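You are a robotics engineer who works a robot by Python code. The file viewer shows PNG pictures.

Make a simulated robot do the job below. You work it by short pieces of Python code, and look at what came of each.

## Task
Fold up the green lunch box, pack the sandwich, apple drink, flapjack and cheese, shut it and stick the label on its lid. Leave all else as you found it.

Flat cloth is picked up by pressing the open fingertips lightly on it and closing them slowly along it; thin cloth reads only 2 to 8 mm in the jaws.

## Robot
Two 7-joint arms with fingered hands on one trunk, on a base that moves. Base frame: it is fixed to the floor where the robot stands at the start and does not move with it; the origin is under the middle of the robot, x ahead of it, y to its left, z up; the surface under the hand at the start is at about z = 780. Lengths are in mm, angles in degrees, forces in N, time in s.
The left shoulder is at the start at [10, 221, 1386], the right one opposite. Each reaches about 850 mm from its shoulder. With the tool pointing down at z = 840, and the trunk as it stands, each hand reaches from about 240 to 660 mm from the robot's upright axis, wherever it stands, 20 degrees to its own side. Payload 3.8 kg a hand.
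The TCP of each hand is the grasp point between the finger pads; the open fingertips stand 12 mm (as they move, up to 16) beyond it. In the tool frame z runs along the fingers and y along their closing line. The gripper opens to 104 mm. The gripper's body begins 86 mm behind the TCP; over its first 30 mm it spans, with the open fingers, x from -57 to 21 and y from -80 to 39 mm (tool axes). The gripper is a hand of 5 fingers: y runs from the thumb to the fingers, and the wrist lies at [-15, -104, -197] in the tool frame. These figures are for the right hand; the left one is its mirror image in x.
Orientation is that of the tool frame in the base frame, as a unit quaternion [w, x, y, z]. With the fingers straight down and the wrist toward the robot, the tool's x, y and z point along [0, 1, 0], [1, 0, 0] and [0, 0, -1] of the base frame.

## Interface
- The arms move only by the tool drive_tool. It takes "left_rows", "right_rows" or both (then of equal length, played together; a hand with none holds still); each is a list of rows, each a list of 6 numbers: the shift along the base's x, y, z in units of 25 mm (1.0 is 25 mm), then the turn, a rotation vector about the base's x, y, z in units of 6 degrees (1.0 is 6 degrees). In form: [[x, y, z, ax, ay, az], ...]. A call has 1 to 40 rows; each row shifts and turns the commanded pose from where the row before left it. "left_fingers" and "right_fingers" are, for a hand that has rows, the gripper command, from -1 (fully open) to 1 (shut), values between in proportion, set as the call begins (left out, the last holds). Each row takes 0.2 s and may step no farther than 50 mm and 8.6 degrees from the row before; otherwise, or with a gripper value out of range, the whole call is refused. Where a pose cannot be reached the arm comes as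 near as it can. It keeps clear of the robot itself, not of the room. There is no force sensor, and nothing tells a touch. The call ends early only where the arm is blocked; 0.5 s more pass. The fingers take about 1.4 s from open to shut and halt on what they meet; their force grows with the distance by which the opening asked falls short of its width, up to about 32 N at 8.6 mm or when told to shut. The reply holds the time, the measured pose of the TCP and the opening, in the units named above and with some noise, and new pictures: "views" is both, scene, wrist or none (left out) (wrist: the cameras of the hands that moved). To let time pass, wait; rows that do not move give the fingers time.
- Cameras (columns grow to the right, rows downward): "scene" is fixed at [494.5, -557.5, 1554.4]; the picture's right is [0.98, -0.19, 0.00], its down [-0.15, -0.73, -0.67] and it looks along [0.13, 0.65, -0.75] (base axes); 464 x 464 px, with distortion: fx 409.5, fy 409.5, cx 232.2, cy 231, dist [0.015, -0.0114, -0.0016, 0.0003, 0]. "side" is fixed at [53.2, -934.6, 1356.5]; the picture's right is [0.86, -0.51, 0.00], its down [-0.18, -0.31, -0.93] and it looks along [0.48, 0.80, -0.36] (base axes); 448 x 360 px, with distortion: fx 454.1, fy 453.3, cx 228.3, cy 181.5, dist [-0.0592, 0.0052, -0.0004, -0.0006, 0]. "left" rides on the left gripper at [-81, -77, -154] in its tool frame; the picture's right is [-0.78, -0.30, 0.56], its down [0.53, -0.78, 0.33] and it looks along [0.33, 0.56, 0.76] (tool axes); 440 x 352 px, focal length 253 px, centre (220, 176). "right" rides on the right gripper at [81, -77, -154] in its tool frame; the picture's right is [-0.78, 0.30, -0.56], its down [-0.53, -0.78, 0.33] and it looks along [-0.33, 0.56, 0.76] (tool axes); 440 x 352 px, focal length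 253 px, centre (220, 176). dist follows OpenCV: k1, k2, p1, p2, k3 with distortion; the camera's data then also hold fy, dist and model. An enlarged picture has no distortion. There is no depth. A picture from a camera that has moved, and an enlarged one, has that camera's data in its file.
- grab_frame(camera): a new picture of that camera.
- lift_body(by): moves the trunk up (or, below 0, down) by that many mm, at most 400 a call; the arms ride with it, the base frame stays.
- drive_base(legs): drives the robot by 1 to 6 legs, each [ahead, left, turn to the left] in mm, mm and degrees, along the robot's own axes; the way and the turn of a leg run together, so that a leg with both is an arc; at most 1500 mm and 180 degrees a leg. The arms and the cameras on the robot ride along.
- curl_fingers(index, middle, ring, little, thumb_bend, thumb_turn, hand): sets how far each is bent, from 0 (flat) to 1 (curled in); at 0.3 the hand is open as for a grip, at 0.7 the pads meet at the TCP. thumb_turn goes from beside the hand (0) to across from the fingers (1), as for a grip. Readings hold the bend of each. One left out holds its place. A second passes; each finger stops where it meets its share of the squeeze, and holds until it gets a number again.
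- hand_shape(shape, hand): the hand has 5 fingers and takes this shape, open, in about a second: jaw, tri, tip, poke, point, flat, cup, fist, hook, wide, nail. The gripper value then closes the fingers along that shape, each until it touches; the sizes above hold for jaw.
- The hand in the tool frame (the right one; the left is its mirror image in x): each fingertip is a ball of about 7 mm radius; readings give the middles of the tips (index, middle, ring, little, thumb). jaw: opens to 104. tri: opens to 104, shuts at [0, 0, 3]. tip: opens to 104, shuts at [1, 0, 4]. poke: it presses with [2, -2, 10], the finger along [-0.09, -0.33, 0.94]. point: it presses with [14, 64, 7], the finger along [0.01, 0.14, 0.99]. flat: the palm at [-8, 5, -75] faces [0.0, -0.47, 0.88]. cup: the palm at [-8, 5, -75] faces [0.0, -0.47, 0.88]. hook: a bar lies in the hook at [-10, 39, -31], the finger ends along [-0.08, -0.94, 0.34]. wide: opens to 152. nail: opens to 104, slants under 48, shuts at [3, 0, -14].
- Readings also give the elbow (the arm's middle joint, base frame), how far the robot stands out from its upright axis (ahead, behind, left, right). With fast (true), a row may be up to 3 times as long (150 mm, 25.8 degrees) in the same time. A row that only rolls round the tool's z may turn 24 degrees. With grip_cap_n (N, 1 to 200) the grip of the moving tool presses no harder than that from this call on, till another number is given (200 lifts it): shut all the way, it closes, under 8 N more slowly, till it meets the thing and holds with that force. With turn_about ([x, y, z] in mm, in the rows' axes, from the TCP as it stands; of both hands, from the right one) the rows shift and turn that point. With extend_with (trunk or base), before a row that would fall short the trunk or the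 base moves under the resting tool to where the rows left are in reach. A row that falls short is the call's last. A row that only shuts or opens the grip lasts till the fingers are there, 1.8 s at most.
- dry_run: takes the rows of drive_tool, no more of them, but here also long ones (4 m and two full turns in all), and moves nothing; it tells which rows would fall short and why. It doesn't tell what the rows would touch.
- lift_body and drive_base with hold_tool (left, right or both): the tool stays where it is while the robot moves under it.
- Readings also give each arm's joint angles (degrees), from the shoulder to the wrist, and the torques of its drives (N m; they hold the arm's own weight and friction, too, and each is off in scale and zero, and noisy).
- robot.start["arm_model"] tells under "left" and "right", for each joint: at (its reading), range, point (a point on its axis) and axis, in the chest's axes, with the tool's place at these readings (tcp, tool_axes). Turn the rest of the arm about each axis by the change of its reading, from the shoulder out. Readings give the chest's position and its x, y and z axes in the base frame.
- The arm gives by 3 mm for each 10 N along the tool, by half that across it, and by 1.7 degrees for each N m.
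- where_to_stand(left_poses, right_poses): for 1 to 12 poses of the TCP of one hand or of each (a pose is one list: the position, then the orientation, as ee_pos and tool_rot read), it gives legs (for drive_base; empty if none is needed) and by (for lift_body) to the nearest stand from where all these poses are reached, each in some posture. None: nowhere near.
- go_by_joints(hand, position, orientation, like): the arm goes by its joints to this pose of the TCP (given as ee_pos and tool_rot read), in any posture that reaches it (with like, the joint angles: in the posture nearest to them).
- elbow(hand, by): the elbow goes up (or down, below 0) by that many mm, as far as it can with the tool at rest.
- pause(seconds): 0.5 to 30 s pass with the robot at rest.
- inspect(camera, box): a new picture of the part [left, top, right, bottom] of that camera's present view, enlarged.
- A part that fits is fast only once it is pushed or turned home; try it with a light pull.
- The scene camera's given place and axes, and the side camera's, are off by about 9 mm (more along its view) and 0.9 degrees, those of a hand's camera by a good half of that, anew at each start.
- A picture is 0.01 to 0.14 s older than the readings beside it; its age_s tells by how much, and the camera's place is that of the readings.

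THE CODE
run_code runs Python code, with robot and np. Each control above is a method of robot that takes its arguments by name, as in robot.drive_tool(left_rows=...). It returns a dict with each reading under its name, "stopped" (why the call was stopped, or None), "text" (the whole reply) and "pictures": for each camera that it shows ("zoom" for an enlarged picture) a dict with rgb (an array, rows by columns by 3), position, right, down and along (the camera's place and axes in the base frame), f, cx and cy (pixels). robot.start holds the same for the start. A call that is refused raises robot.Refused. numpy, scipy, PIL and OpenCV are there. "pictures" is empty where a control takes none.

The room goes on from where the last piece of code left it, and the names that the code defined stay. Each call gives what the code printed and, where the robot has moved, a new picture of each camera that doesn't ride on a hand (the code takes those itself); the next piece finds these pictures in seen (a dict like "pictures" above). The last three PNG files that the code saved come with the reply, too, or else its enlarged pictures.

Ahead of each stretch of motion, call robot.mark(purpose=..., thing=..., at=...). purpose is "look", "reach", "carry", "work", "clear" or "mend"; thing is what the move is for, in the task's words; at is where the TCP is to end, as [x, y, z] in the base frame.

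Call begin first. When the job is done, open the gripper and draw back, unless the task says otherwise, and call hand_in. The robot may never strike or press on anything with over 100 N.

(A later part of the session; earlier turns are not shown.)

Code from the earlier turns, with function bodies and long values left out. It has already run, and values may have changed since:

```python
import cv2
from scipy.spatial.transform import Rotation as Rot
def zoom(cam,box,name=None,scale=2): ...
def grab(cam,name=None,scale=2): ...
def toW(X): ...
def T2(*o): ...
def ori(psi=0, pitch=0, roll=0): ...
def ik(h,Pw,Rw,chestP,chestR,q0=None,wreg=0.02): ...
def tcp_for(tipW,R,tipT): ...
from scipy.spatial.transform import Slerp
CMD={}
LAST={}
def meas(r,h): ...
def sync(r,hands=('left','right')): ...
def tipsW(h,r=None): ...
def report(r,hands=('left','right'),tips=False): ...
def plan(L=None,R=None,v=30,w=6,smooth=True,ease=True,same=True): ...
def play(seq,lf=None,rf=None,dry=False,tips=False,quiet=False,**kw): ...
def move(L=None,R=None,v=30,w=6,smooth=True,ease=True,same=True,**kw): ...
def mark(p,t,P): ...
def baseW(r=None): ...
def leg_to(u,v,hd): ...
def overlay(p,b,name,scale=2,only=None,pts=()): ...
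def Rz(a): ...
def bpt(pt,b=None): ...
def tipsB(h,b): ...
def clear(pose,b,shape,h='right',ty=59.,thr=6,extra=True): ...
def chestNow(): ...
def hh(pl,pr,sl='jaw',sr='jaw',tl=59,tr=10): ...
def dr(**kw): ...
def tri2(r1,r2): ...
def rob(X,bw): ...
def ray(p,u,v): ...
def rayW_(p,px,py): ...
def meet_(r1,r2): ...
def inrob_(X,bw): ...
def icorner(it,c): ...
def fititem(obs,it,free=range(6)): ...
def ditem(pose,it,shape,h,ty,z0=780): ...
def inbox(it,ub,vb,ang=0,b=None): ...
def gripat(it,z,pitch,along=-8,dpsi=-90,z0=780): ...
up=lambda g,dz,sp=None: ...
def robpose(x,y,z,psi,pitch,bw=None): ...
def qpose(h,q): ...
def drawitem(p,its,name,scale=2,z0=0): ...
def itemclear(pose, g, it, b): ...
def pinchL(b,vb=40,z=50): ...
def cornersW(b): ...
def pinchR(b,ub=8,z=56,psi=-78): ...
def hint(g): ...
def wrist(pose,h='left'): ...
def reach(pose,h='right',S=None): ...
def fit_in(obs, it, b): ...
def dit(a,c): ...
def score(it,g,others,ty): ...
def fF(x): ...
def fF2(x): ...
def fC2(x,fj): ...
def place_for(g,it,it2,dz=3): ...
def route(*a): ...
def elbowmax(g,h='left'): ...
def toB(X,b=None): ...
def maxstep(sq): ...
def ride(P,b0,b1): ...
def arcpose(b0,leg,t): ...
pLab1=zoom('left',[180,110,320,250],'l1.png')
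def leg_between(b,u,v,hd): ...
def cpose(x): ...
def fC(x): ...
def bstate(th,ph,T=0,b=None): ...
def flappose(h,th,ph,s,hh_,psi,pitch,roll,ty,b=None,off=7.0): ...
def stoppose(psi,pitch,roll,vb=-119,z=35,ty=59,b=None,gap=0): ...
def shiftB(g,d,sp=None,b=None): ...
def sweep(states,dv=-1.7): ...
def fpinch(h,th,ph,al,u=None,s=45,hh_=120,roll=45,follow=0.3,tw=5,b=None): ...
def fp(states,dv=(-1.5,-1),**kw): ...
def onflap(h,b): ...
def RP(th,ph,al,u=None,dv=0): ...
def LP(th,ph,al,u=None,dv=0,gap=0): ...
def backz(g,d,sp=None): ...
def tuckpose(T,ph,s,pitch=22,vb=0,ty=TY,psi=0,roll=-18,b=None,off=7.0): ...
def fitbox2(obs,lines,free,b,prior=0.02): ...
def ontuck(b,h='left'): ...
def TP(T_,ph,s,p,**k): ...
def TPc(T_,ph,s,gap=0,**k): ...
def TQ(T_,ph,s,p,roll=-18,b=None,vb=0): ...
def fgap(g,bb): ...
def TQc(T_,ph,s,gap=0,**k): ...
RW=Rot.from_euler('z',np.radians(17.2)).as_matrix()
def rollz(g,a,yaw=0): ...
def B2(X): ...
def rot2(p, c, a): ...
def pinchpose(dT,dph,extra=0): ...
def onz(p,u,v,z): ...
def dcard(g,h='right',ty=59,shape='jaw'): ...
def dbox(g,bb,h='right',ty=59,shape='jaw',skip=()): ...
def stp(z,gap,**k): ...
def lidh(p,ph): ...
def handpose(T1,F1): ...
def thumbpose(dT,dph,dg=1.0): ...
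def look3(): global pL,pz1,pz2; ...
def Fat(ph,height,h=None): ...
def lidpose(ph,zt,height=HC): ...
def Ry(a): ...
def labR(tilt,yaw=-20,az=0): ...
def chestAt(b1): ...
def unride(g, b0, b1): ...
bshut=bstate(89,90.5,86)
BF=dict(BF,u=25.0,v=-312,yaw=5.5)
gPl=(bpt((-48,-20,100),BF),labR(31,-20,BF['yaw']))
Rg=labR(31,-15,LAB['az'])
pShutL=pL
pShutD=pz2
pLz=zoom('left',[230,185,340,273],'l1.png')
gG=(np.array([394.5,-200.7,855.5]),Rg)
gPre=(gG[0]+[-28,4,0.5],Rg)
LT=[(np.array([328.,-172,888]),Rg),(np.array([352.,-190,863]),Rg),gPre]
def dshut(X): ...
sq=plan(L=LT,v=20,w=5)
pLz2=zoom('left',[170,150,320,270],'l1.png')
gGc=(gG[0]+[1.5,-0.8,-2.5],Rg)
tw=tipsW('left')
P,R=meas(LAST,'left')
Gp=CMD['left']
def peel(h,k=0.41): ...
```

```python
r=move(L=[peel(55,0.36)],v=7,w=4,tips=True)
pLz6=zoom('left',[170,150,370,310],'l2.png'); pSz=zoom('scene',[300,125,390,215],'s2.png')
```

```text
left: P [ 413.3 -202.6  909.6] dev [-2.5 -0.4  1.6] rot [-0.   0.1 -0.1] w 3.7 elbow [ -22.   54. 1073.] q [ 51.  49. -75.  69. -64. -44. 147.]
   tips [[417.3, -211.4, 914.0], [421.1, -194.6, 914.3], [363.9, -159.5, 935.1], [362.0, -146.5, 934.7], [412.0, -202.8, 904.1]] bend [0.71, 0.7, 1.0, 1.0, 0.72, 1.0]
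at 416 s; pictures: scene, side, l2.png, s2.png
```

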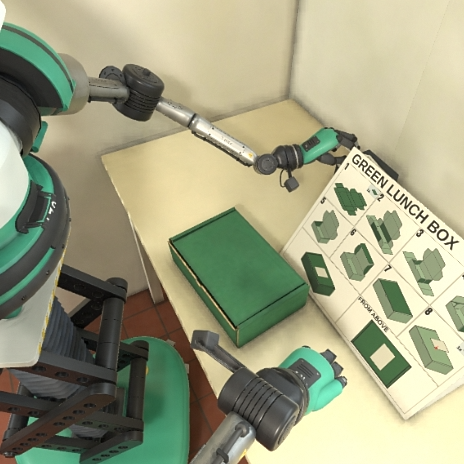

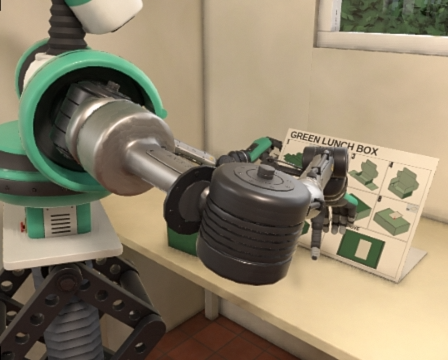

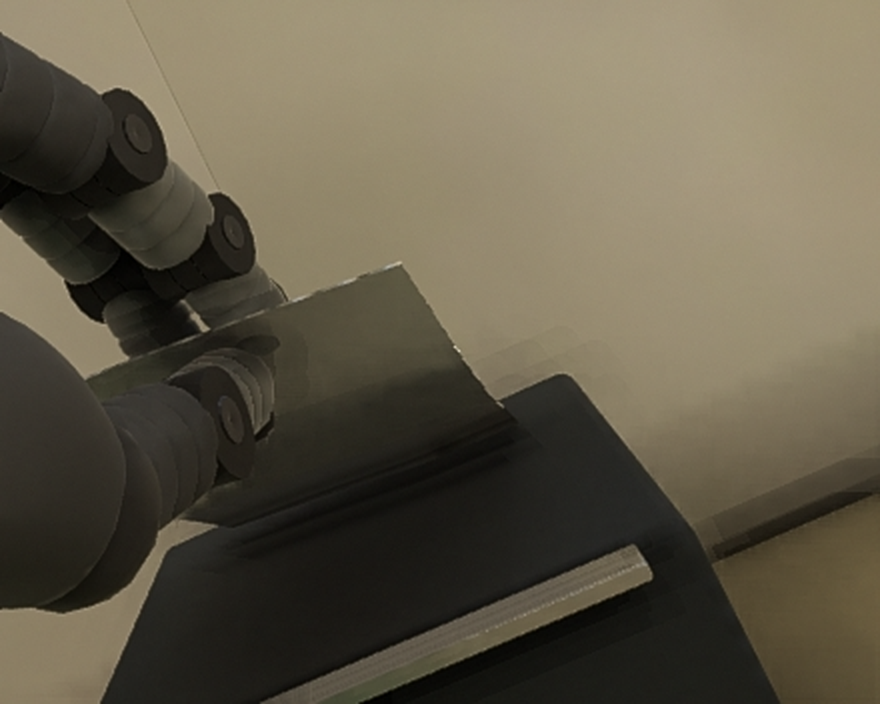

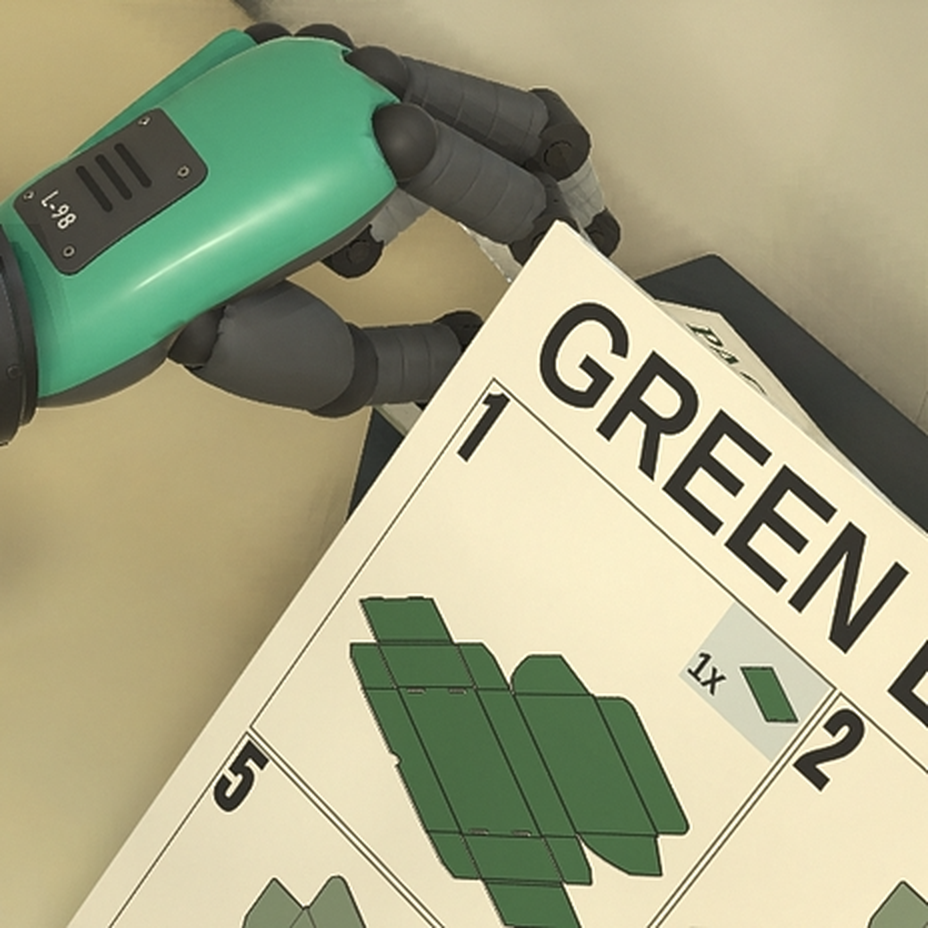

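```python
Pc=CMD['left'][0]
LT=[(Pc+[0,1,35],Rg),(np.array([370.,-196,972]),Rg),(np.array([235.,-195,978]),Rg)]
print(dr(L=LT,v=28,w=5),[dcard(g,'left',7) for g in LT])
mark('carry','label',gPl[0])
r=move(L=LT,v=28,w=5,tips=True)
pLz7=zoom('left',[170,150,370,310],'l2.png'); pSz=zoom('scene',[230,100,360,230],'s2.png'); pDz=zoom('side',[190,100,290,180],'d2.png')
```

```text
(10, 'every row is in reach') [(39.6, 'cam'), (77.6, 'cam'), (83.7, 'i')]
left: P [ 232.4 -196.5  980.2] dev [-2.6 -1.5  2.2] rot [-0.   0.1 -0.1] w 3.8 elbow [ -74.  155. 1131.] q [ 41.  74. -75. 121. -51. -67. 126.]
   tips [[236.4, -205.3, 984.6], [240.2, -188.6, 984.9], [183.1, -153.4, 1005.7], [181.1, -140.4, 1005.3], [231.1, -196.7, 974.7]] bend [0.71, 0.7, 1.0, 1.0, 0.71, 1.0]
at 420 s; pictures: scene, side, l2.png, s2.png, d2.png
```

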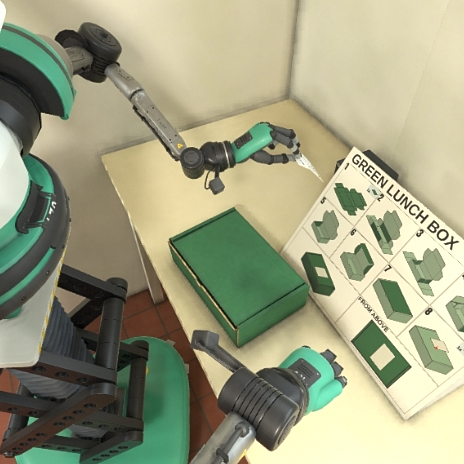

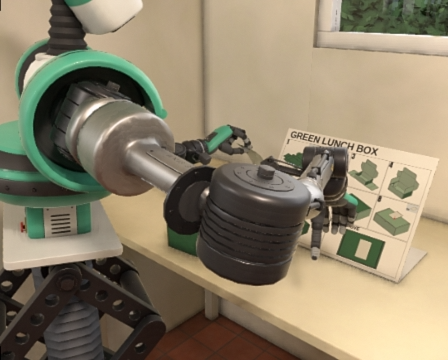

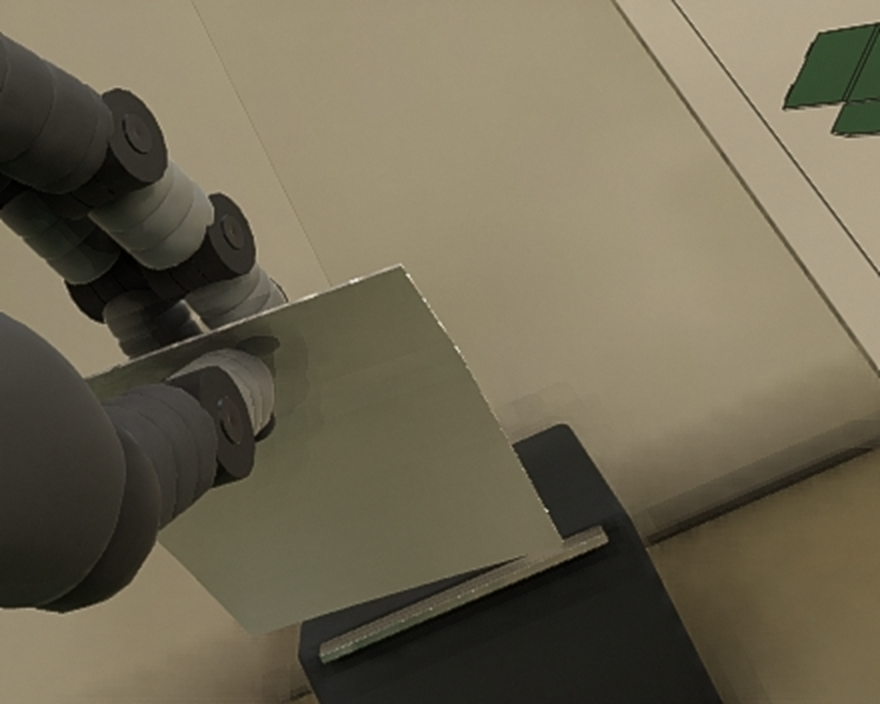

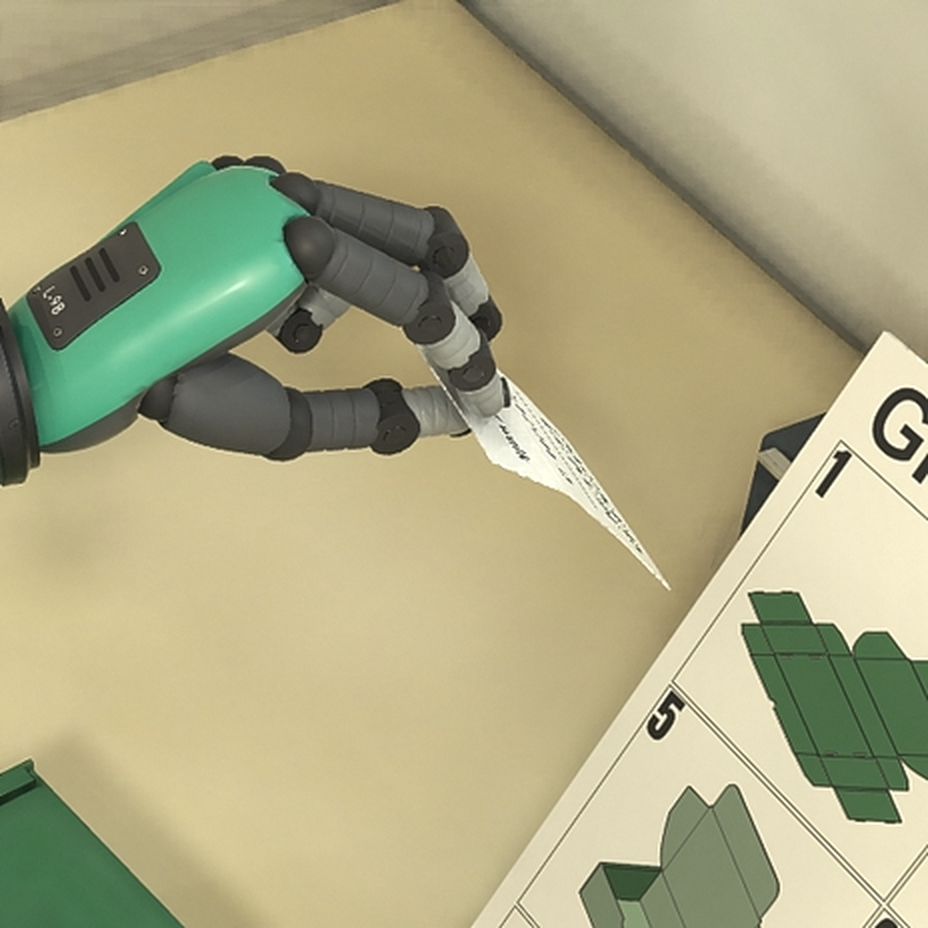

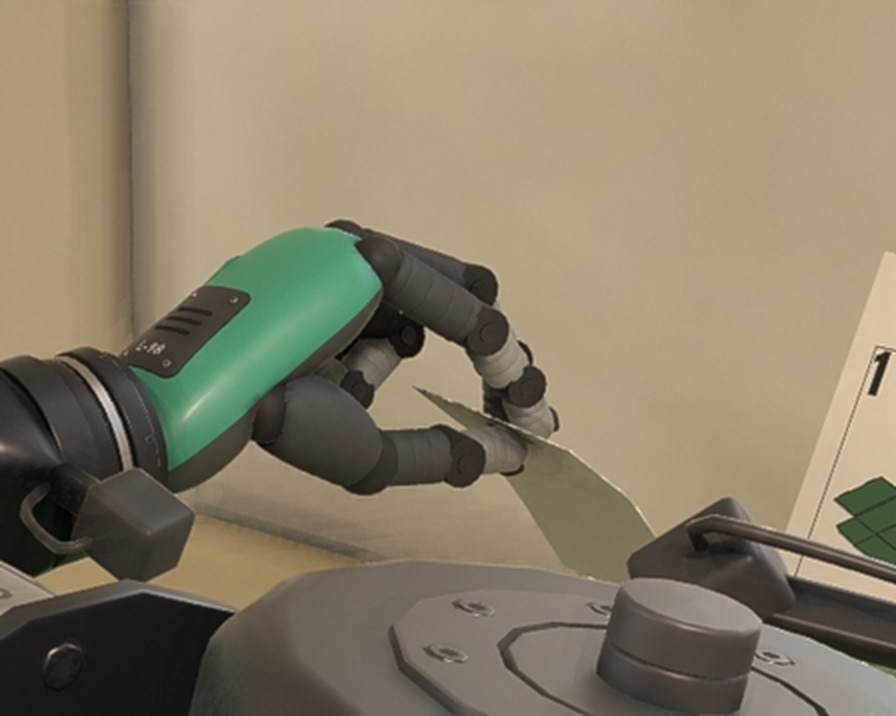

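```python
P,R=meas(LAST,'left'); LP_={}
for k,v in {'NR':[(pLz7,403,265),(pSz,493,460),(pDz,570,450)],'K1':[(pLz7,458,345),(pSz,570,493),(pDz,632,497)],'FR':[(pLz7,566,545),(pSz,670,589)],'NL':[(pSz,421,346),(pDz,412,386)]}.items():
    X,e=T2(*v); LP_[k]=X; print(k,X.round(1),e,'rel',(X-P).round(1))
def ray_(p,u,v):
    d=p['along']+p['right']*(u/2-p['cx'])/p['f']+p['down']*(v/2-p['cy'])/p['f']; return toW(p['position']),(d/np.linalg.norm(d))@RW
o,d=ray_(pLz7,255,636); ts=np.linspace(150,330,1801); X=o+ts[:,None]*d; dd=np.linalg.norm(X-LP_['FR'],axis=1)
for i in np.where(np.diff(np.sign(dd-76)))[0]: print('FL cand',X[i].round(1),(X[i]-LP_['FR']).round(1))
print(LP_['NL']-LP_['NR'],np.linalg.norm(LP_['NL']-LP_['NR']),np.linalg.norm(LP_['FR']-LP_['NR']),np.linalg.norm(LP_['K1']-LP_['NR']))
```

```text
NR [ 221.1 -232.6  984.1] [0.7 0.5 0.3] rel [-11.3 -36.1   3.9]
K1 [ 250.5 -235.5  962.1] [0.2 0.1 0.3] rel [ 18.1 -39.  -18.1]
FR [ 298.6 -237.3  901.9] [0.9 0.9] rel [ 66.3 -40.8 -78.3]
NL [ 227.2 -170.8  988.9] [8.4 8.4] rel [-5.2 25.7  8.7]
FL cand [ 260.9 -175.6  925.4] [-37.7  61.7  23.4]
FL cand [ 310.7 -162.4  906.1] [12.1 74.9  4.1]
[ 6.1 61.7  4.9] 62.207449630632865 113.04052016664112 36.795883100051014
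at 420 s; pictures: none, as the robot has not moved
```

```python
Hm=cv2.getPerspectiveTransform(np.float32([[382,149],[790,637],[537,860],[164,374]]),np.float32([[90,137],[90,-137],[-90,-137],[-90,137]]))
print(cv2.perspectiveTransform(np.float32([[[507,392],[622,531],[465,676],[358,538]]]),Hm).round(1))
P5=(-520,-385,0); b0=baseW(); leg=leg_to(*P5); print(leg); el=toW(LAST['left_elbow']); er=toW(LAST['right_elbow'])
for t_ in (0.25,0.5,0.75,1): b1=arcpose(b0,leg,t_); print(np.round(b1),'L',ride(CMD['left'][0],b0,b1),'tip',ride(LP_['FR'],b0,b1),'elb',ride(el,b0,b1),'R',ride(CMD['right'][0],b0,b1),ride(er,b0,b1))
cp,cr=chestNow(); cp5,cr5=chestAt(P5)
gPl=(bpt((-45,-20,97),BF),labR(31,-15,10.5))
q,e,pp=ik('left',gPl[0],gPl[1],cp5,cr5,q0=[30,40,-75,105,-70,-60,120]); print(q.round(),e,pp[3].round(),wrist(gPl))
print(dr(L=[unride(gPl,b0,P5)],v=28,w=5))
```

```text
[[[ 57.6  18.5]
  [ 57.8 -58.9]
  [-58.8 -58.9]
  [-58.6  17.9]]]
[-118.95880021247213, -158.1467080789752, 23.799999999999997]
[-414. -282.  -18.] L [ 184. -159.  978.] tip [ 251. -194.  902.] elb [-160.  157. 1131.] R [ -49. -605.  933.] [-442. -788. 1172.]
[-453. -313.  -12.] L [ 129. -128.  978.] tip [ 200. -156.  902.] elb [-246.  150. 1131.] R [ -56. -596.  933.] [-428. -819. 1172.]
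[-488. -347.   -6.] L [  71. -103.  978.] tip [ 145. -124.  902.] elb [-331.  135. 1131.] R [ -65. -588.  933.] [-411. -848. 1172.]
[-520. -385.    0.] L [ 11. -84. 978.] tip [ 86. -98. 902.] elb [-413.  111. 1131.] R [ -74. -580.  933.] [-391. -875. 1172.]
[ 32.  34. -79. 102. -68. -71. 115.] 0.0029089592412121943 [-362.  -22.  988.] [-240.  -310.7  886.2]
(12, 'every row is in reach')
at 420 s; pictures: scene, side
```

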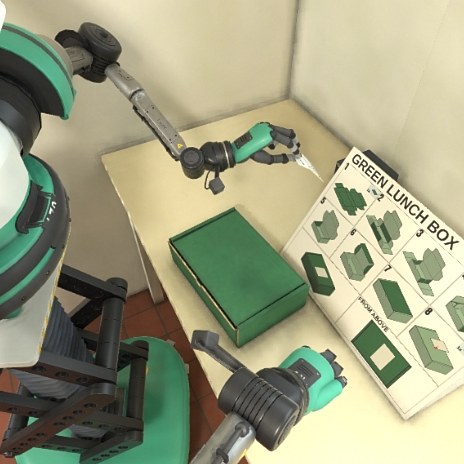

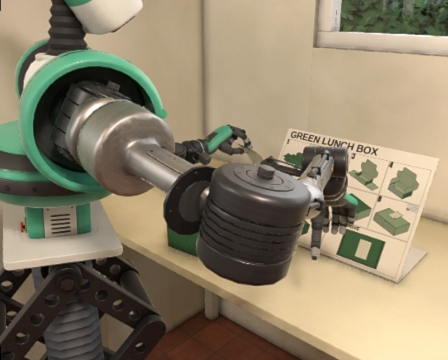

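```python
Pm,Rm_=meas(LAST,'left'); LT_={k:(X-Pm)@Rm_ for k,X in LP_.items()}
r=robot.drive_base(legs=[leg]); LAST.update({k:v for k,v in r.items() if k!='pictures'}); sync(r); report(r); print(baseW(),r['stopped'])
pS=zoom('scene',[130,180,320,370],'s1.png'); pSz=zoom('scene',[150,110,250,210],'s2.png'); pDz=zoom('side',[140,120,300,248],'d2.png')
```

```text
left: P [ 15.  -87.4 978.8] dev [0. 0. 0.] rot [0. 0. 0.] w 0.0 elbow [-412.  112. 1131.] q [ 41.  74. -75. 121. -51. -67. 126.]
right: P [ -67.4 -582.4  934.5] dev [0. 0. 0.] rot [0. 0. 0.] w 101.4 elbow [-383. -883. 1170.] q [ 66.  75. -73. 121.  73. -48.   7.]
[-510.8 -382.7   -0.1] None
at 422 s; pictures: scene, side, s1.png, s2.png, d2.png
```

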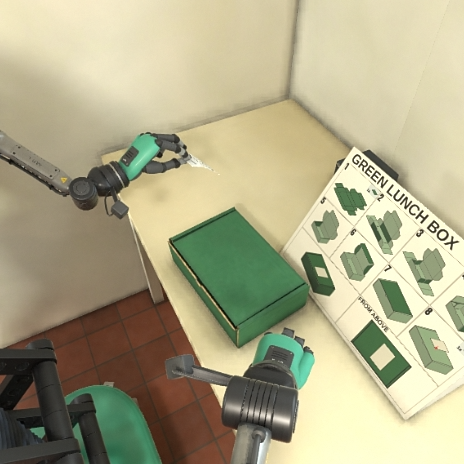

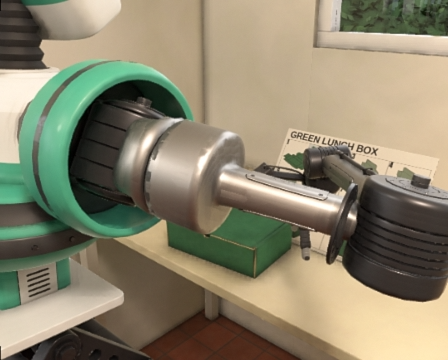

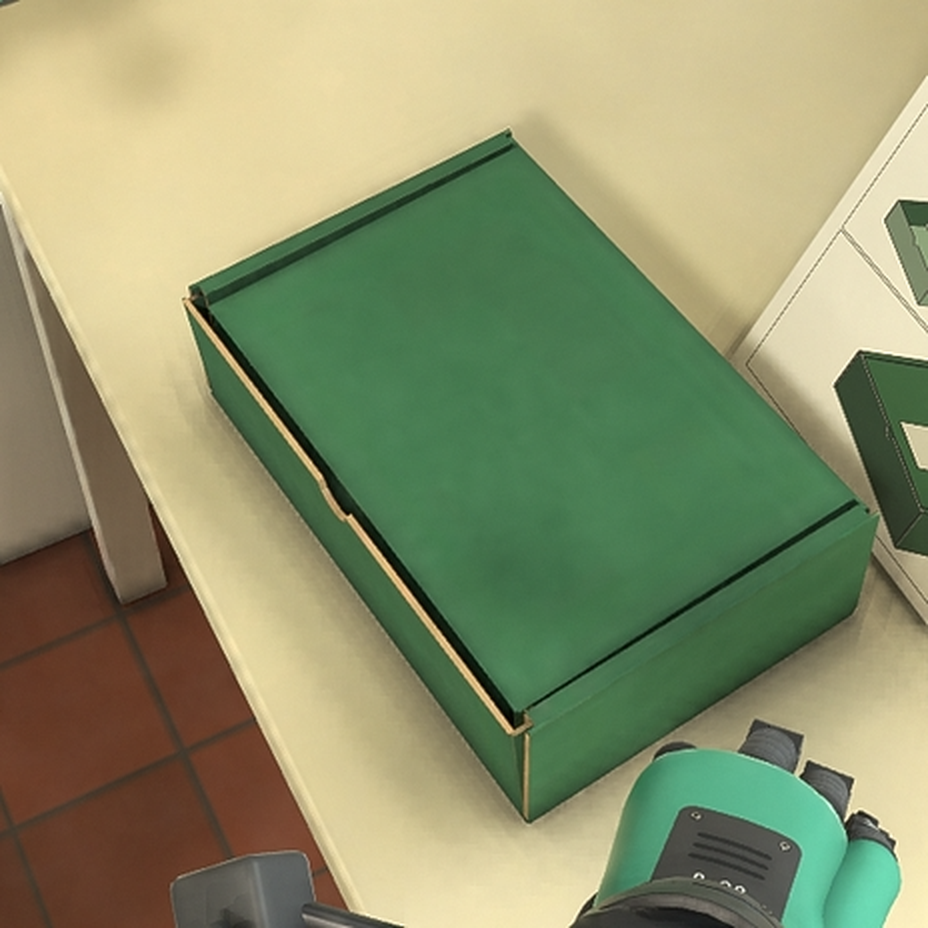

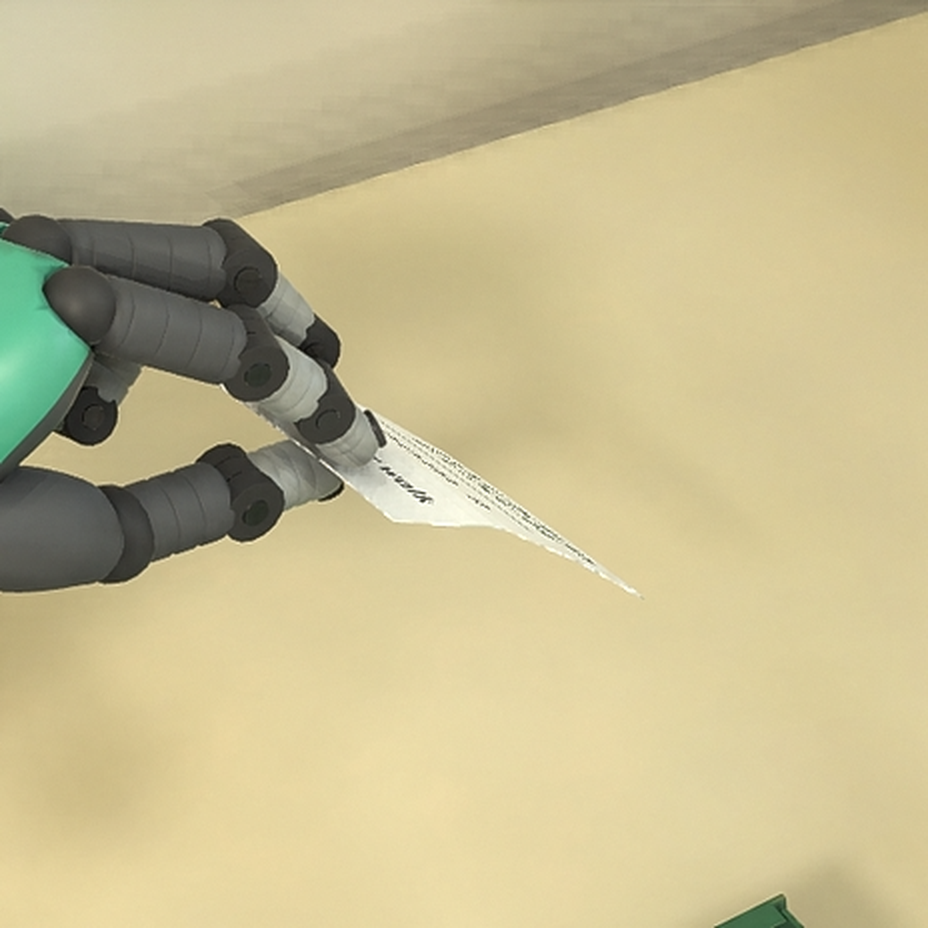

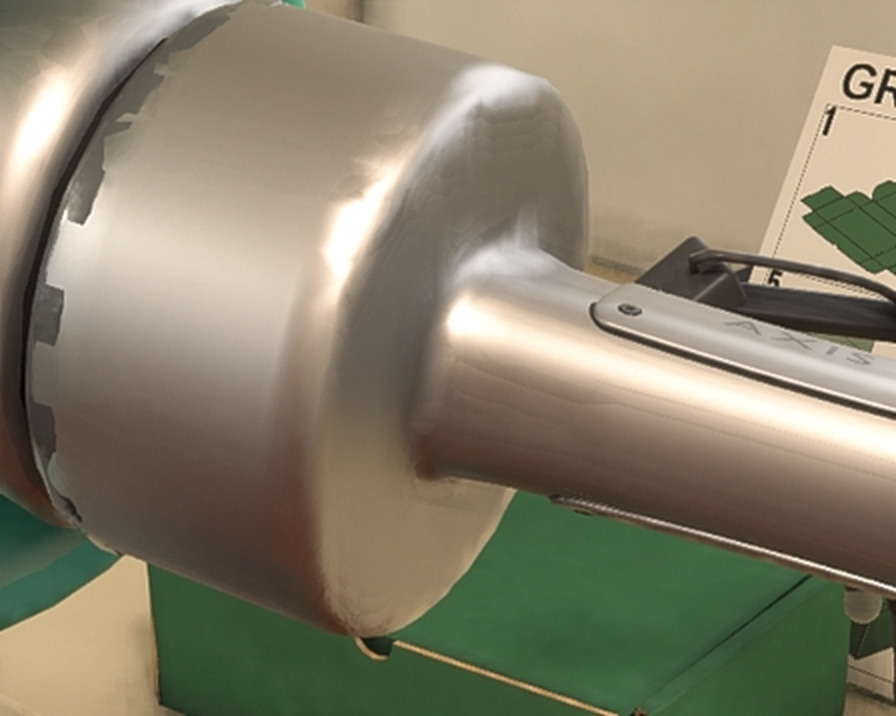

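```python
CN={}
for k,v in {'side FR':[(pS,529,727),(pShutD,611,411)],'side BR':[(pS,878,514),(pShutD,848,235),(pShutL,772,209)],'side FL':[(pS,189,288),(pShutD,42,220),(pShutL,364,671)],'wall L':[(pS,185,299),(pShutD,40,227),(pShutL,373,683)],'lid FL':[(pS,211,307),(pShutL,388,660)],'foot FR':[(pS,529,823),(pShutD,606,603)],'foot FL':[(pS,211,393),(pShutD,54,395)],'foot BR':[(pS,856,613),(pShutD,837,410)]}.items():
    X,e=T2(*v); CN[k]=X; print(k,X.round(1),e)
CN['side BL']=onz(pS,510,128,CN['side FL'][2]); print(CN['side BL'])
c=(CN['side FR']+CN['side BR']+CN['side FL']+CN['side BL'])/4
d1=CN['side BR']-CN['side FR']+CN['side BL']-CN['side FL']; d2=CN['side FL']-CN['side FR']+CN['side BL']-CN['side BR']
print(c,np.degrees(np.arctan2(d1[1],d1[0])),np.degrees(np.arctan2(-d2[0],d2[1])),np.linalg.norm(d1)/2,np.linalg.norm(d2)/2)
```

```text
side FR [ -45.6 -452.4  859. ] [0.7 0.7]
side BR [ 125.7 -436.6  860. ] [0.7 0.9 1.2]
side FL [ -77.2 -188.9  860.9] [0.  0.2 0.2]
wall L [ -81.8 -193.5  860.7] [0.7 0.2 0.5]
lid FL [ -72.2 -197.2  853.2] [1.1 1.1]
foot FR [ -46.8 -454.2  781.7] [0.1 0.1]
foot FL [ -76.2 -189.4  781.7] [0.4 0.4]
foot BR [ 127.2 -436.1  781.2] [0.1 0.1]
[  98.  -169.   860.9]
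[  25.2 -311.7  860.2] 5.895875381650564 6.373753942382609 174.21957178269332 267.2150424063786
at 422 s; pictures: none, as the robot has not moved
```

```python
BF=dict(BF,u=25.2,v=-311.9,yaw=6.1); BX=BF
def lidz(ub): return 858.0+0.029*ub
pLz8=zoom('left',[170,150,370,310],'l2.png')
P,R=meas(LAST,'left')
# lateral axis from the two edges seen by the hand camera (earlier picture), in the tool frame
def plane(p,a,b_): n=np.cross(ray_(p,*a)[1],ray_(p,*b_)[1]); return n/np.linalg.norm(n)
n1=plane(pLz7,(403,265),(90,378)); n2=plane(pLz7,(566,545),(255,636)); l=np.cross(n1,n2); l/=np.linalg.norm(l)*np.sign(l[1]); print('vanishing',l)
lat=np.array([0.12,0.99,0.05]); lat/=np.linalg.norm(lat); latT=lat@Rm_
FCT=LT_['FR']+38*latT; NCT=LT_['NR']+38*latT
def align(R,latT,tilt=0):
    l=R@latT; t=Rz(BF['yaw'])@np.array([0,1.,0]); az=np.degrees(np.arctan2(t[1],t[0])-np.arctan2(l[1],l[0])); R=Rz(az)@R; l=R@latT
    ax=np.cross(l,t); R=Rot.from_rotvec(ax/np.linalg.norm(ax)*np.arcsin(np.linalg.norm(ax))).as_matrix()@R
    return Rot.from_rotvec(t*np.radians(tilt)).as_matrix()@R
Rp=align(R,latT); X=bpt((58,-20.3,0),BF); X[2]=lidz(58)+16
gH=(X-Rp@FCT,Rp); print(gH[0],B2(gH[0]),wrist(gH),(Rz(BF['yaw']).T@Rp).round(2), B2(gH[0]+Rp@NCT))
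def press(ub,vb,h,psi=90,pitch=-12,roll=-4,ty=39):
    R=ori(psi+BF['yaw'],pitch,roll); X=bpt((ub,vb,0),BF); X[2]=lidz(ub)+7+h; return (tcp_for(X,R,[-11,ty,4]),R)
gW=press(45,-100,45)
for g in (gW,press(28,-20,0)):
    print(g[0].round(),[B2(g[0]+g[1]@np.array(t)).round(1).tolist() for t in ([6,39,3.5],[-11,39,4],[-27.5,40,0],[0,-40,2.5])],dcard(g,ty=39),hh(gH,g,tl=7,tr=39),reach(g))
LT=[(np.array([5.,-200,980]),Slerp([0,1],Rot.from_matrix([CMD['left'][1],Rp]))(0.5).as_matrix()),(gH[0]+[0,25,12],Rp),gH]
print(dr(L=LT,R=[gW],v=28,w=6))
```

```text
vanishing [0.1 1.  0.1]
[  15.2 -335.   952.5] [-12.4 -21.9 169.5] [-207.2 -310.6  957.6] [[ 0.1  0.5  0.8]
 [ 1.   0.1 -0.2]
 [-0.2  0.8 -0.5]] [-19.3 -20.8 175.2]
[  73. -445.  923.] [[28.0, -99.9, 127.6], [45.0, -100.0, 128.3], [61.2, -98.2, 133.2], [32.8, -177.0, 145.4]] (105.2, 'l') (43, 'i', 'i') 572
[  47. -367.  877.] [[11.0, -19.9, 82.1], [28.0, -20.0, 82.8], [44.2, -18.2, 87.7], [15.8, -97.0, 99.9]] (105.3, 'l') (-10, 'm', 'palm') 574
(11, 'every row is in reach')
at 422 s; pictures: scene, side, l2.png
```

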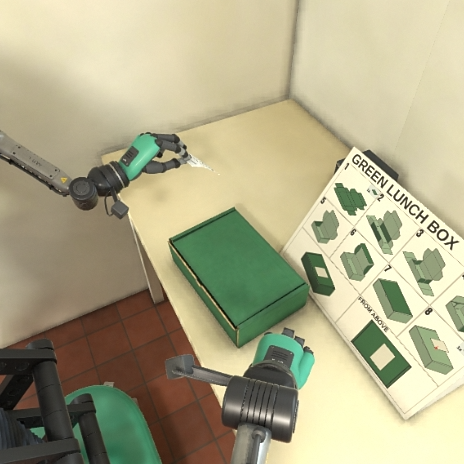

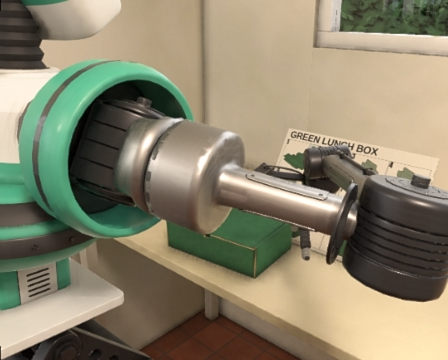

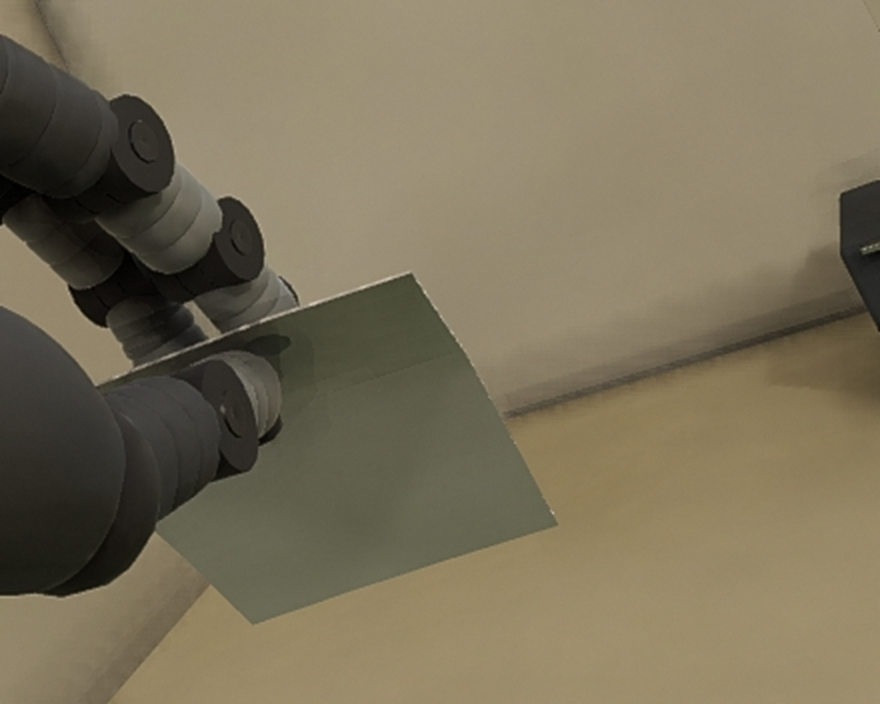

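```python
def press(ub,vb,h,psi=90,pitch=-12,roll=4,ty=39):
    R=ori(psi+BF['yaw'],pitch,roll); X=bpt((ub,vb,0),BF); X[2]=lidz(ub)+7+h; return (tcp_for(X,R,[-11,ty,4]),R)
gW=press(40,-122,45)
sq=plan(L=LT,R=[gW],v=28,w=6); print(min(hh(a,b_,tl=7,tr=50)[0] for a,b_ in zip(sq['left'],sq['right'])),min(dbox(g,bshut,ty=59)[0] for g in sq['right']))
mark('carry','label',gPl[0])
r=play(sq,rf=-0.25,tips=True)
pLz=zoom('left',[170,150,370,310],'l2.png'); pSz=zoom('scene',[190,205,300,315],'s2.png'); pR=grab('right','r0.png')
```

```text
57 39.0
left: P [  15.9 -335.3  953.7] dev [ 0.7 -0.3  1.2] rot [-0.2 -0.1 -0.1] w 0.0 elbow [-323.   -8. 1020.] q [ 43.  37. -80. 111. -56. -73. 110.]
   tips [[22.2, -343.6, 957.9], [22.4, -325.4, 955.9], [-42.0, -303.1, 977.3], [-46.7, -290.9, 976.2], [15.5, -337.0, 948.4]] bend [0.7, 0.7, 1.0, 1.0, 0.7, 1.0]
right: P [  72.2 -465.5  923. ] dev [ 0.4  1.7 -0.9] rot [ 0.3 -0.   0.1] w 64.8 elbow [-197. -651. 1150.] q [ 81.  15. -74.  44.  97. -83. -70.]
   tips [[61.5, -428.9, 912.2], [78.3, -426.0, 909.7], [94.3, -424.1, 913.3], [110.3, -417.1, 923.2], [76.8, -505.5, 928.3]] bend [0.45, 0.45, 0.45, 0.45, 0.45, 0.99]
at 425 s; pictures: scene, side, l2.png, s2.png, r0.png
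```

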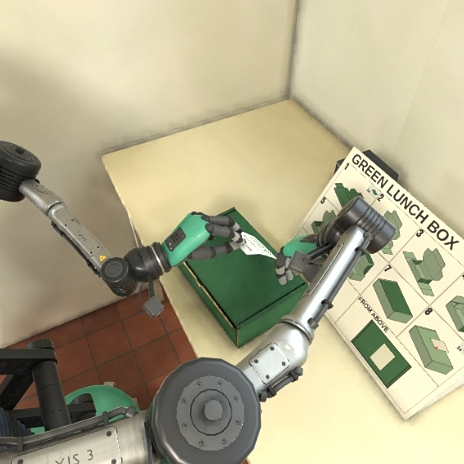

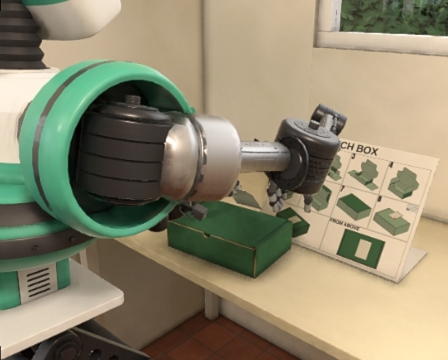

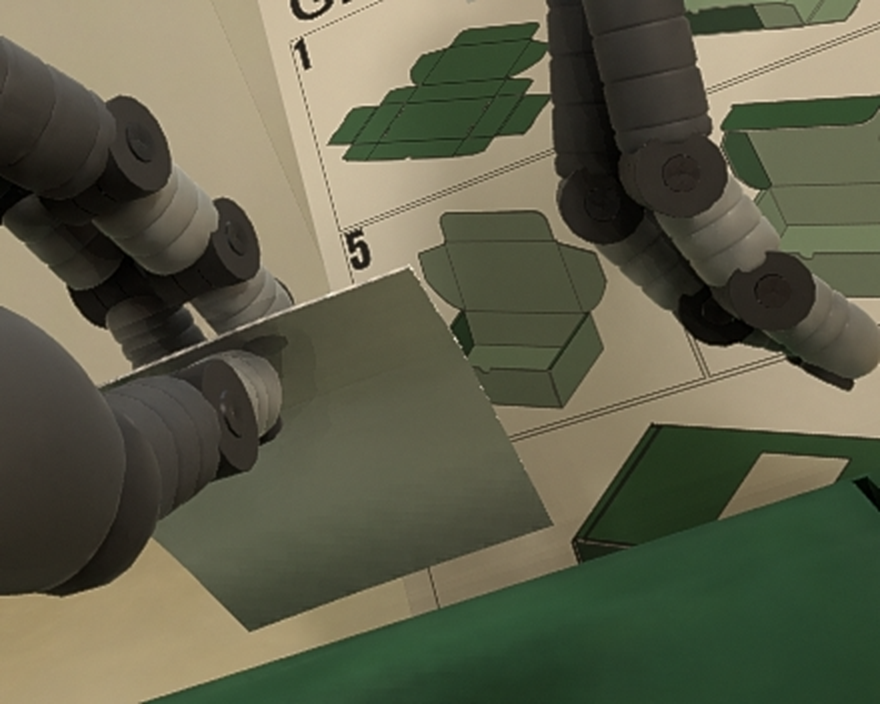

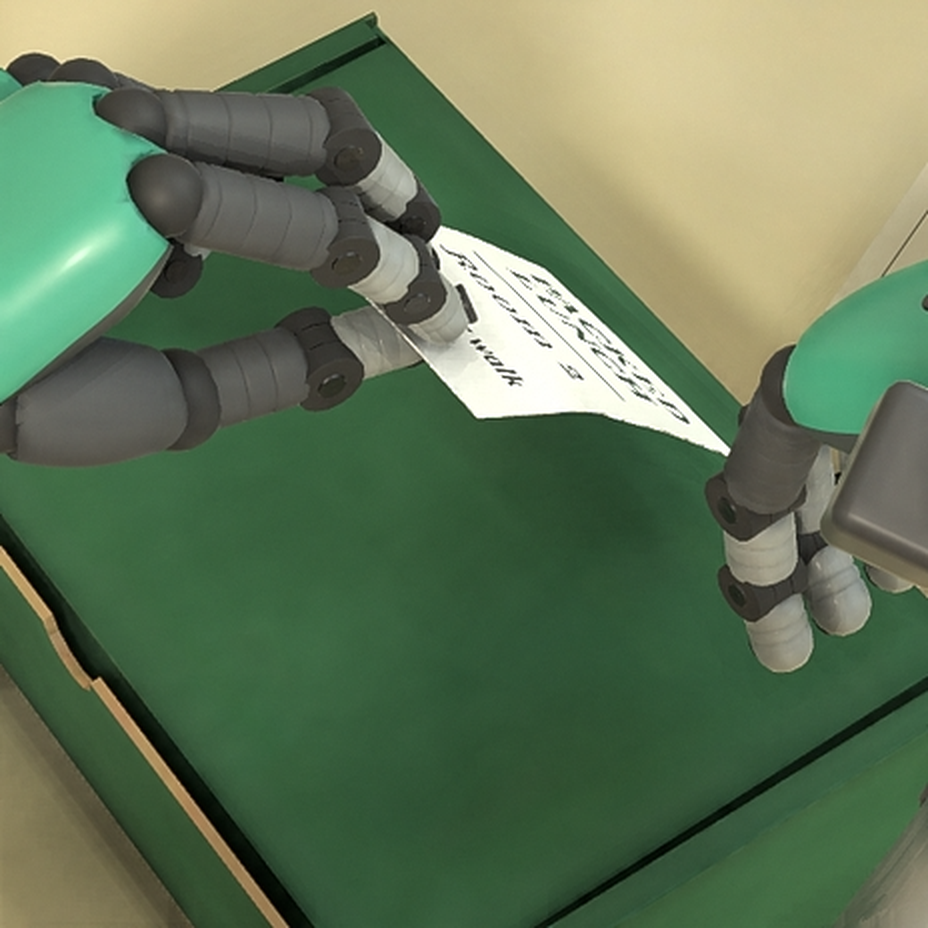

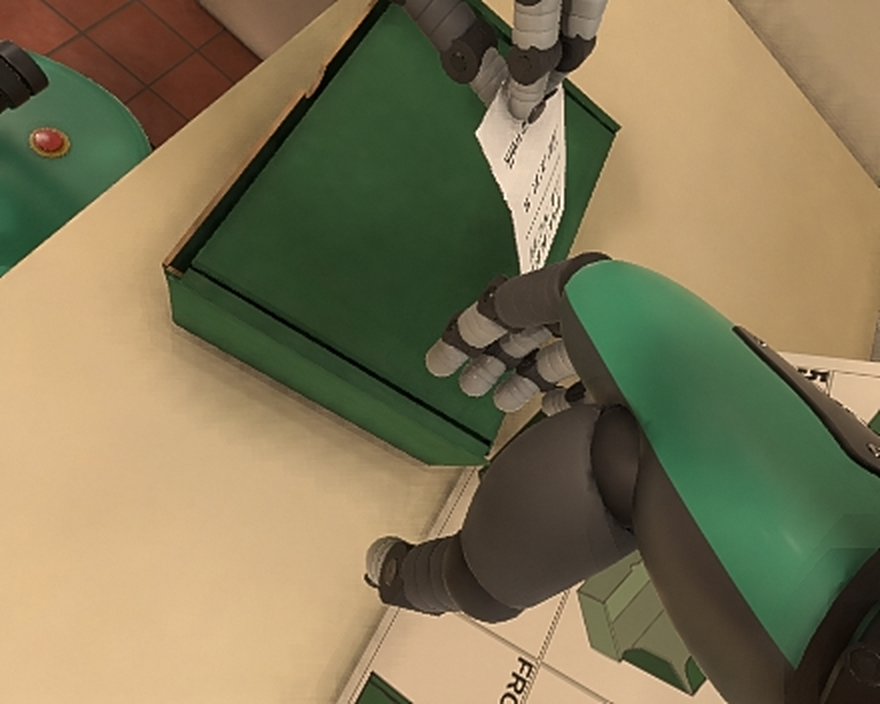

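```python
pDz=zoom('side',[215,170,285,226],'d2.png'); pRz=zoom('right',[215,20,335,150],'r1.png')
for k,v in {'FL':[(pLz,249,631),(pSz,545,269)],'NR':[(pLz,411,266),(pSz,478,418),(pR,475,133)]}.items():
    X,e=T2(*v); print(k,B2(X).round(1),e)
overlay(pR,bstate(89,91.5,86),'r0o.png',only=['lid','oR','F','B'])
```

```text
FL [62.7 20.2 93. ] [0.5 0.5]
NR [-17.5 -59.1 173.6] [0.8 0.6 0.6]
at 425 s; pictures: d2.png, r1.png, r0o.png
```

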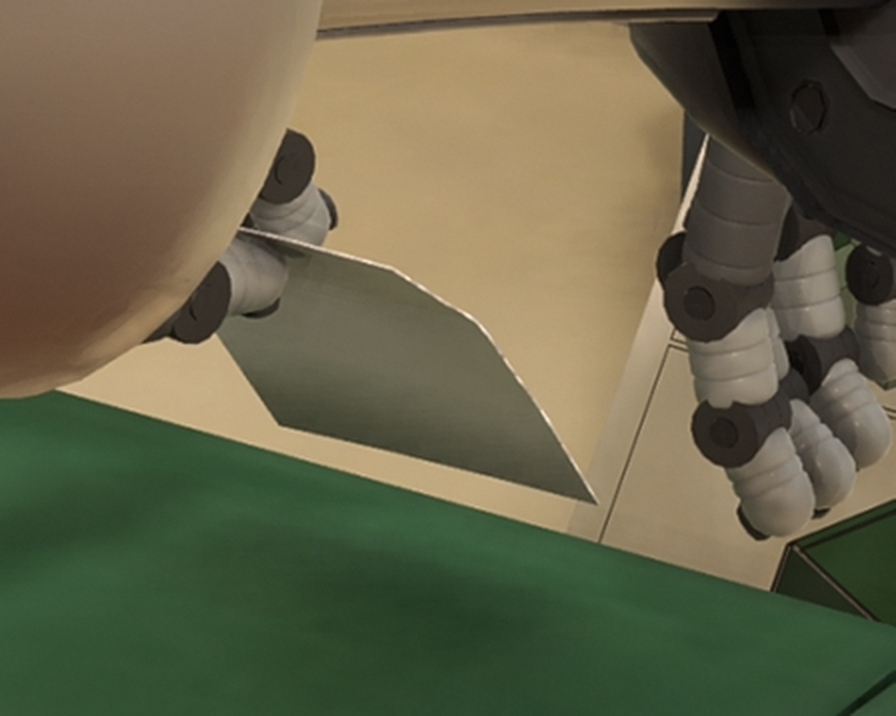

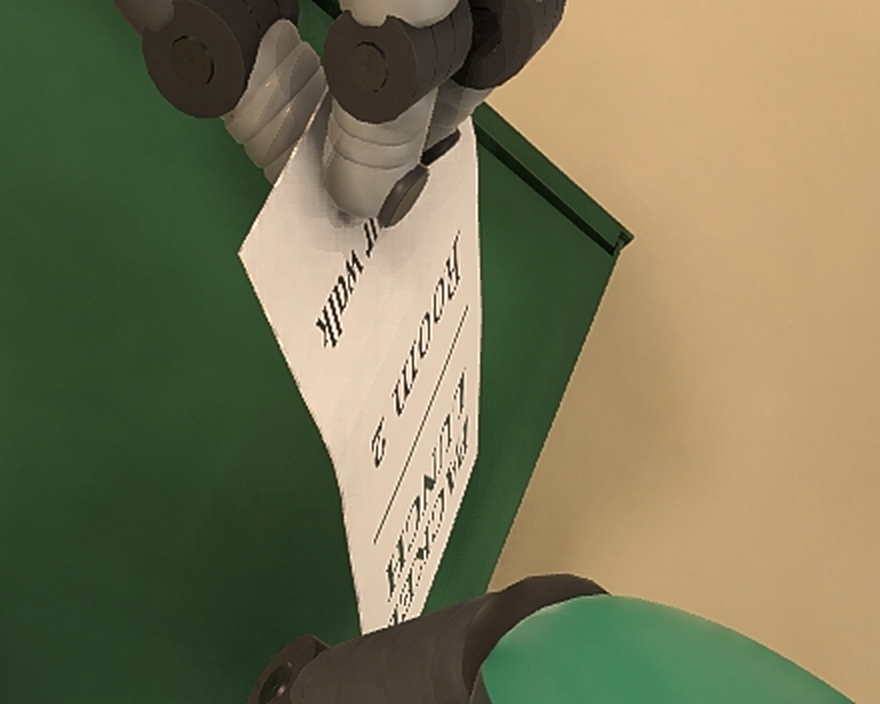

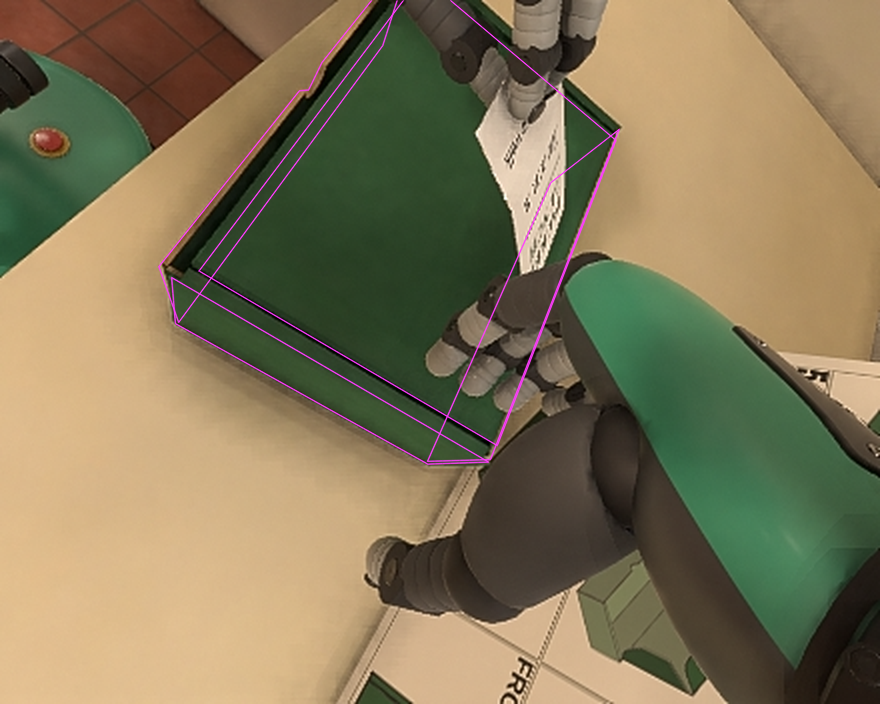

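```python
LB={}
for k,v in {'FL':[(pLz,249,631),(pSz,545,269),(pDz,279,425),(pRz,478,455)],'FR':[(pLz,553,524),(pDz,598,504)],'NR':[(pLz,411,266),(pSz,478,418),(pRz,239,254),(pDz,394,268)],'K1':[(pLz,462,347),(pDz,478,322),(pRz,334,458),(pSz,592,412)]}.items():
    X,e=T2(*v); LB[k]=B2(X); print(k,B2(X).round(1),e)
print('TCP',B2(meas(LAST,'left')[0]),'tips',tipsB('left',BF).round(1).tolist())
d=LB['FL']-LB['FR']; print(d,np.linalg.norm(d),np.linalg.norm(LB['K1']-LB['NR']),np.linalg.norm(LB['K1']-LB['FR']))
```

```text
FL [62.  19.6 94.7] [1.5 0.1 1.2 0.5]
FR [ 63.9 -57.2  95.7] [1.5 1.5]
NR [-17.2 -59.4 174.2] [1.3 0.3 0.5 1.2]
K1 [ 14.1 -58.6 152.6] [1.9 1.2 1.5 1. ]
TCP [-11.8 -22.3 170.7] tips [[-6.4, -31.2, 174.9], [-4.2, -13.2, 172.9], [-65.9, 15.9, 194.3], [-69.3, 28.6, 193.2], [-12.3, -23.9, 165.4]]
[-1.9 76.8 -1.1] 76.80953595135625 38.05286318191074 75.57855568396734
at 425 s; pictures: none, as the robot has not moved
```

```python
Gh=CMD['left']; Pm_=B2(meas(LAST,'left')[0]); devB=B2(Gh[0])-Pm_
Fc_=(LB['FL']+LB['FR'])/2; rel=Rz(-1.5)@(Fc_-Pm_); print(rel)
tv=Rz(BF['yaw'])@np.array([0,1.,0]); R1=Rz(-1.5)@Gh[1]
def lay(h,tilt):
    Rt=Rot.from_rotvec(tv*np.radians(tilt)).as_matrix()@R1; k=Ry(tilt)@np.array([25.9,0,-18.1])
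    zt=76.7+h; z1=zt+k[2]-(76.7 if h>40 else 75.0); ub=58-np.sqrt(75.6**2-z1**2)-k[0]
    Y=np.array([ub,-20.3-rel[1],zt])+devB; return (bpt(Y+[0,0,0.5],BF),Rt)
g0=lay(75.5,0); LT=[(g0[0]+[0,0,7],g0[1]),g0,lay(62,0.5),lay(47,1.5),lay(34,3),lay(23,4)]
bshut=bstate(89,91.5,86)
for g in LT: print(B2(g[0]).round(1),clear(g,bshut,'jaw','left',7,14),hh(g,CMD['right'],tl=7,tr=39),hh(g,press(30,-20,0),tl=7,tr=39))
print(dr(L=LT,v=9,w=2))
mark('carry','label',LT[-1][0])
r=move(L=LT,v=9,w=2,tips=True)
pLz=zoom('left',[170,150,370,310],'l2.png'); pSz=zoom('scene',[190,205,300,315],'s2.png'); pR=grab('right','r0.png')
```

```text
[ 74.8   1.5 -75.5]
[-17.8 -21.4 158. ]  (66, 'i', 'i') (6, 'm', 'i')
[-17.8 -21.4 151. ]  (67, 'i', 'i') (6, 'm', 'i')
[-30.1 -21.4 137.5]  (76, 'i', 'i') (19, 'm', 'i')
[-38.2 -21.4 122.5]  (84, 'i', 'i') (27, 'm', 'i')
[-41.4 -21.4 109.5] t/F:7.4 (89, 'i', 'i') (31, 'm', 'i')
[-42.7 -21.4  98.5] t/lid:5.5 t/T:6.8 t/F:0.6 (92, 'i', 'i') (32, 'm', 'i')
(11, 'every row is in reach')
left: P [ -13.6 -336.6  882.9] dev [1.4 1.1 1.4] rot [-0.  -0.3 -0. ] w 0.0 elbow [-340.  -13. 1004.] q [ 38.  36. -84. 106. -60. -73. 117.]
   tips [[-7.2, -345.1, 886.8], [-6.6, -327.0, 884.6], [-68.9, -302.8, 910.1], [-73.4, -290.5, 909.2], [-14.3, -338.4, 877.7]] bend [0.7, 0.7, 1.0, 1.0, 0.7, 1.0]
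at 427 s; pictures: scene, side, l2.png, s2.png, r0.png
```

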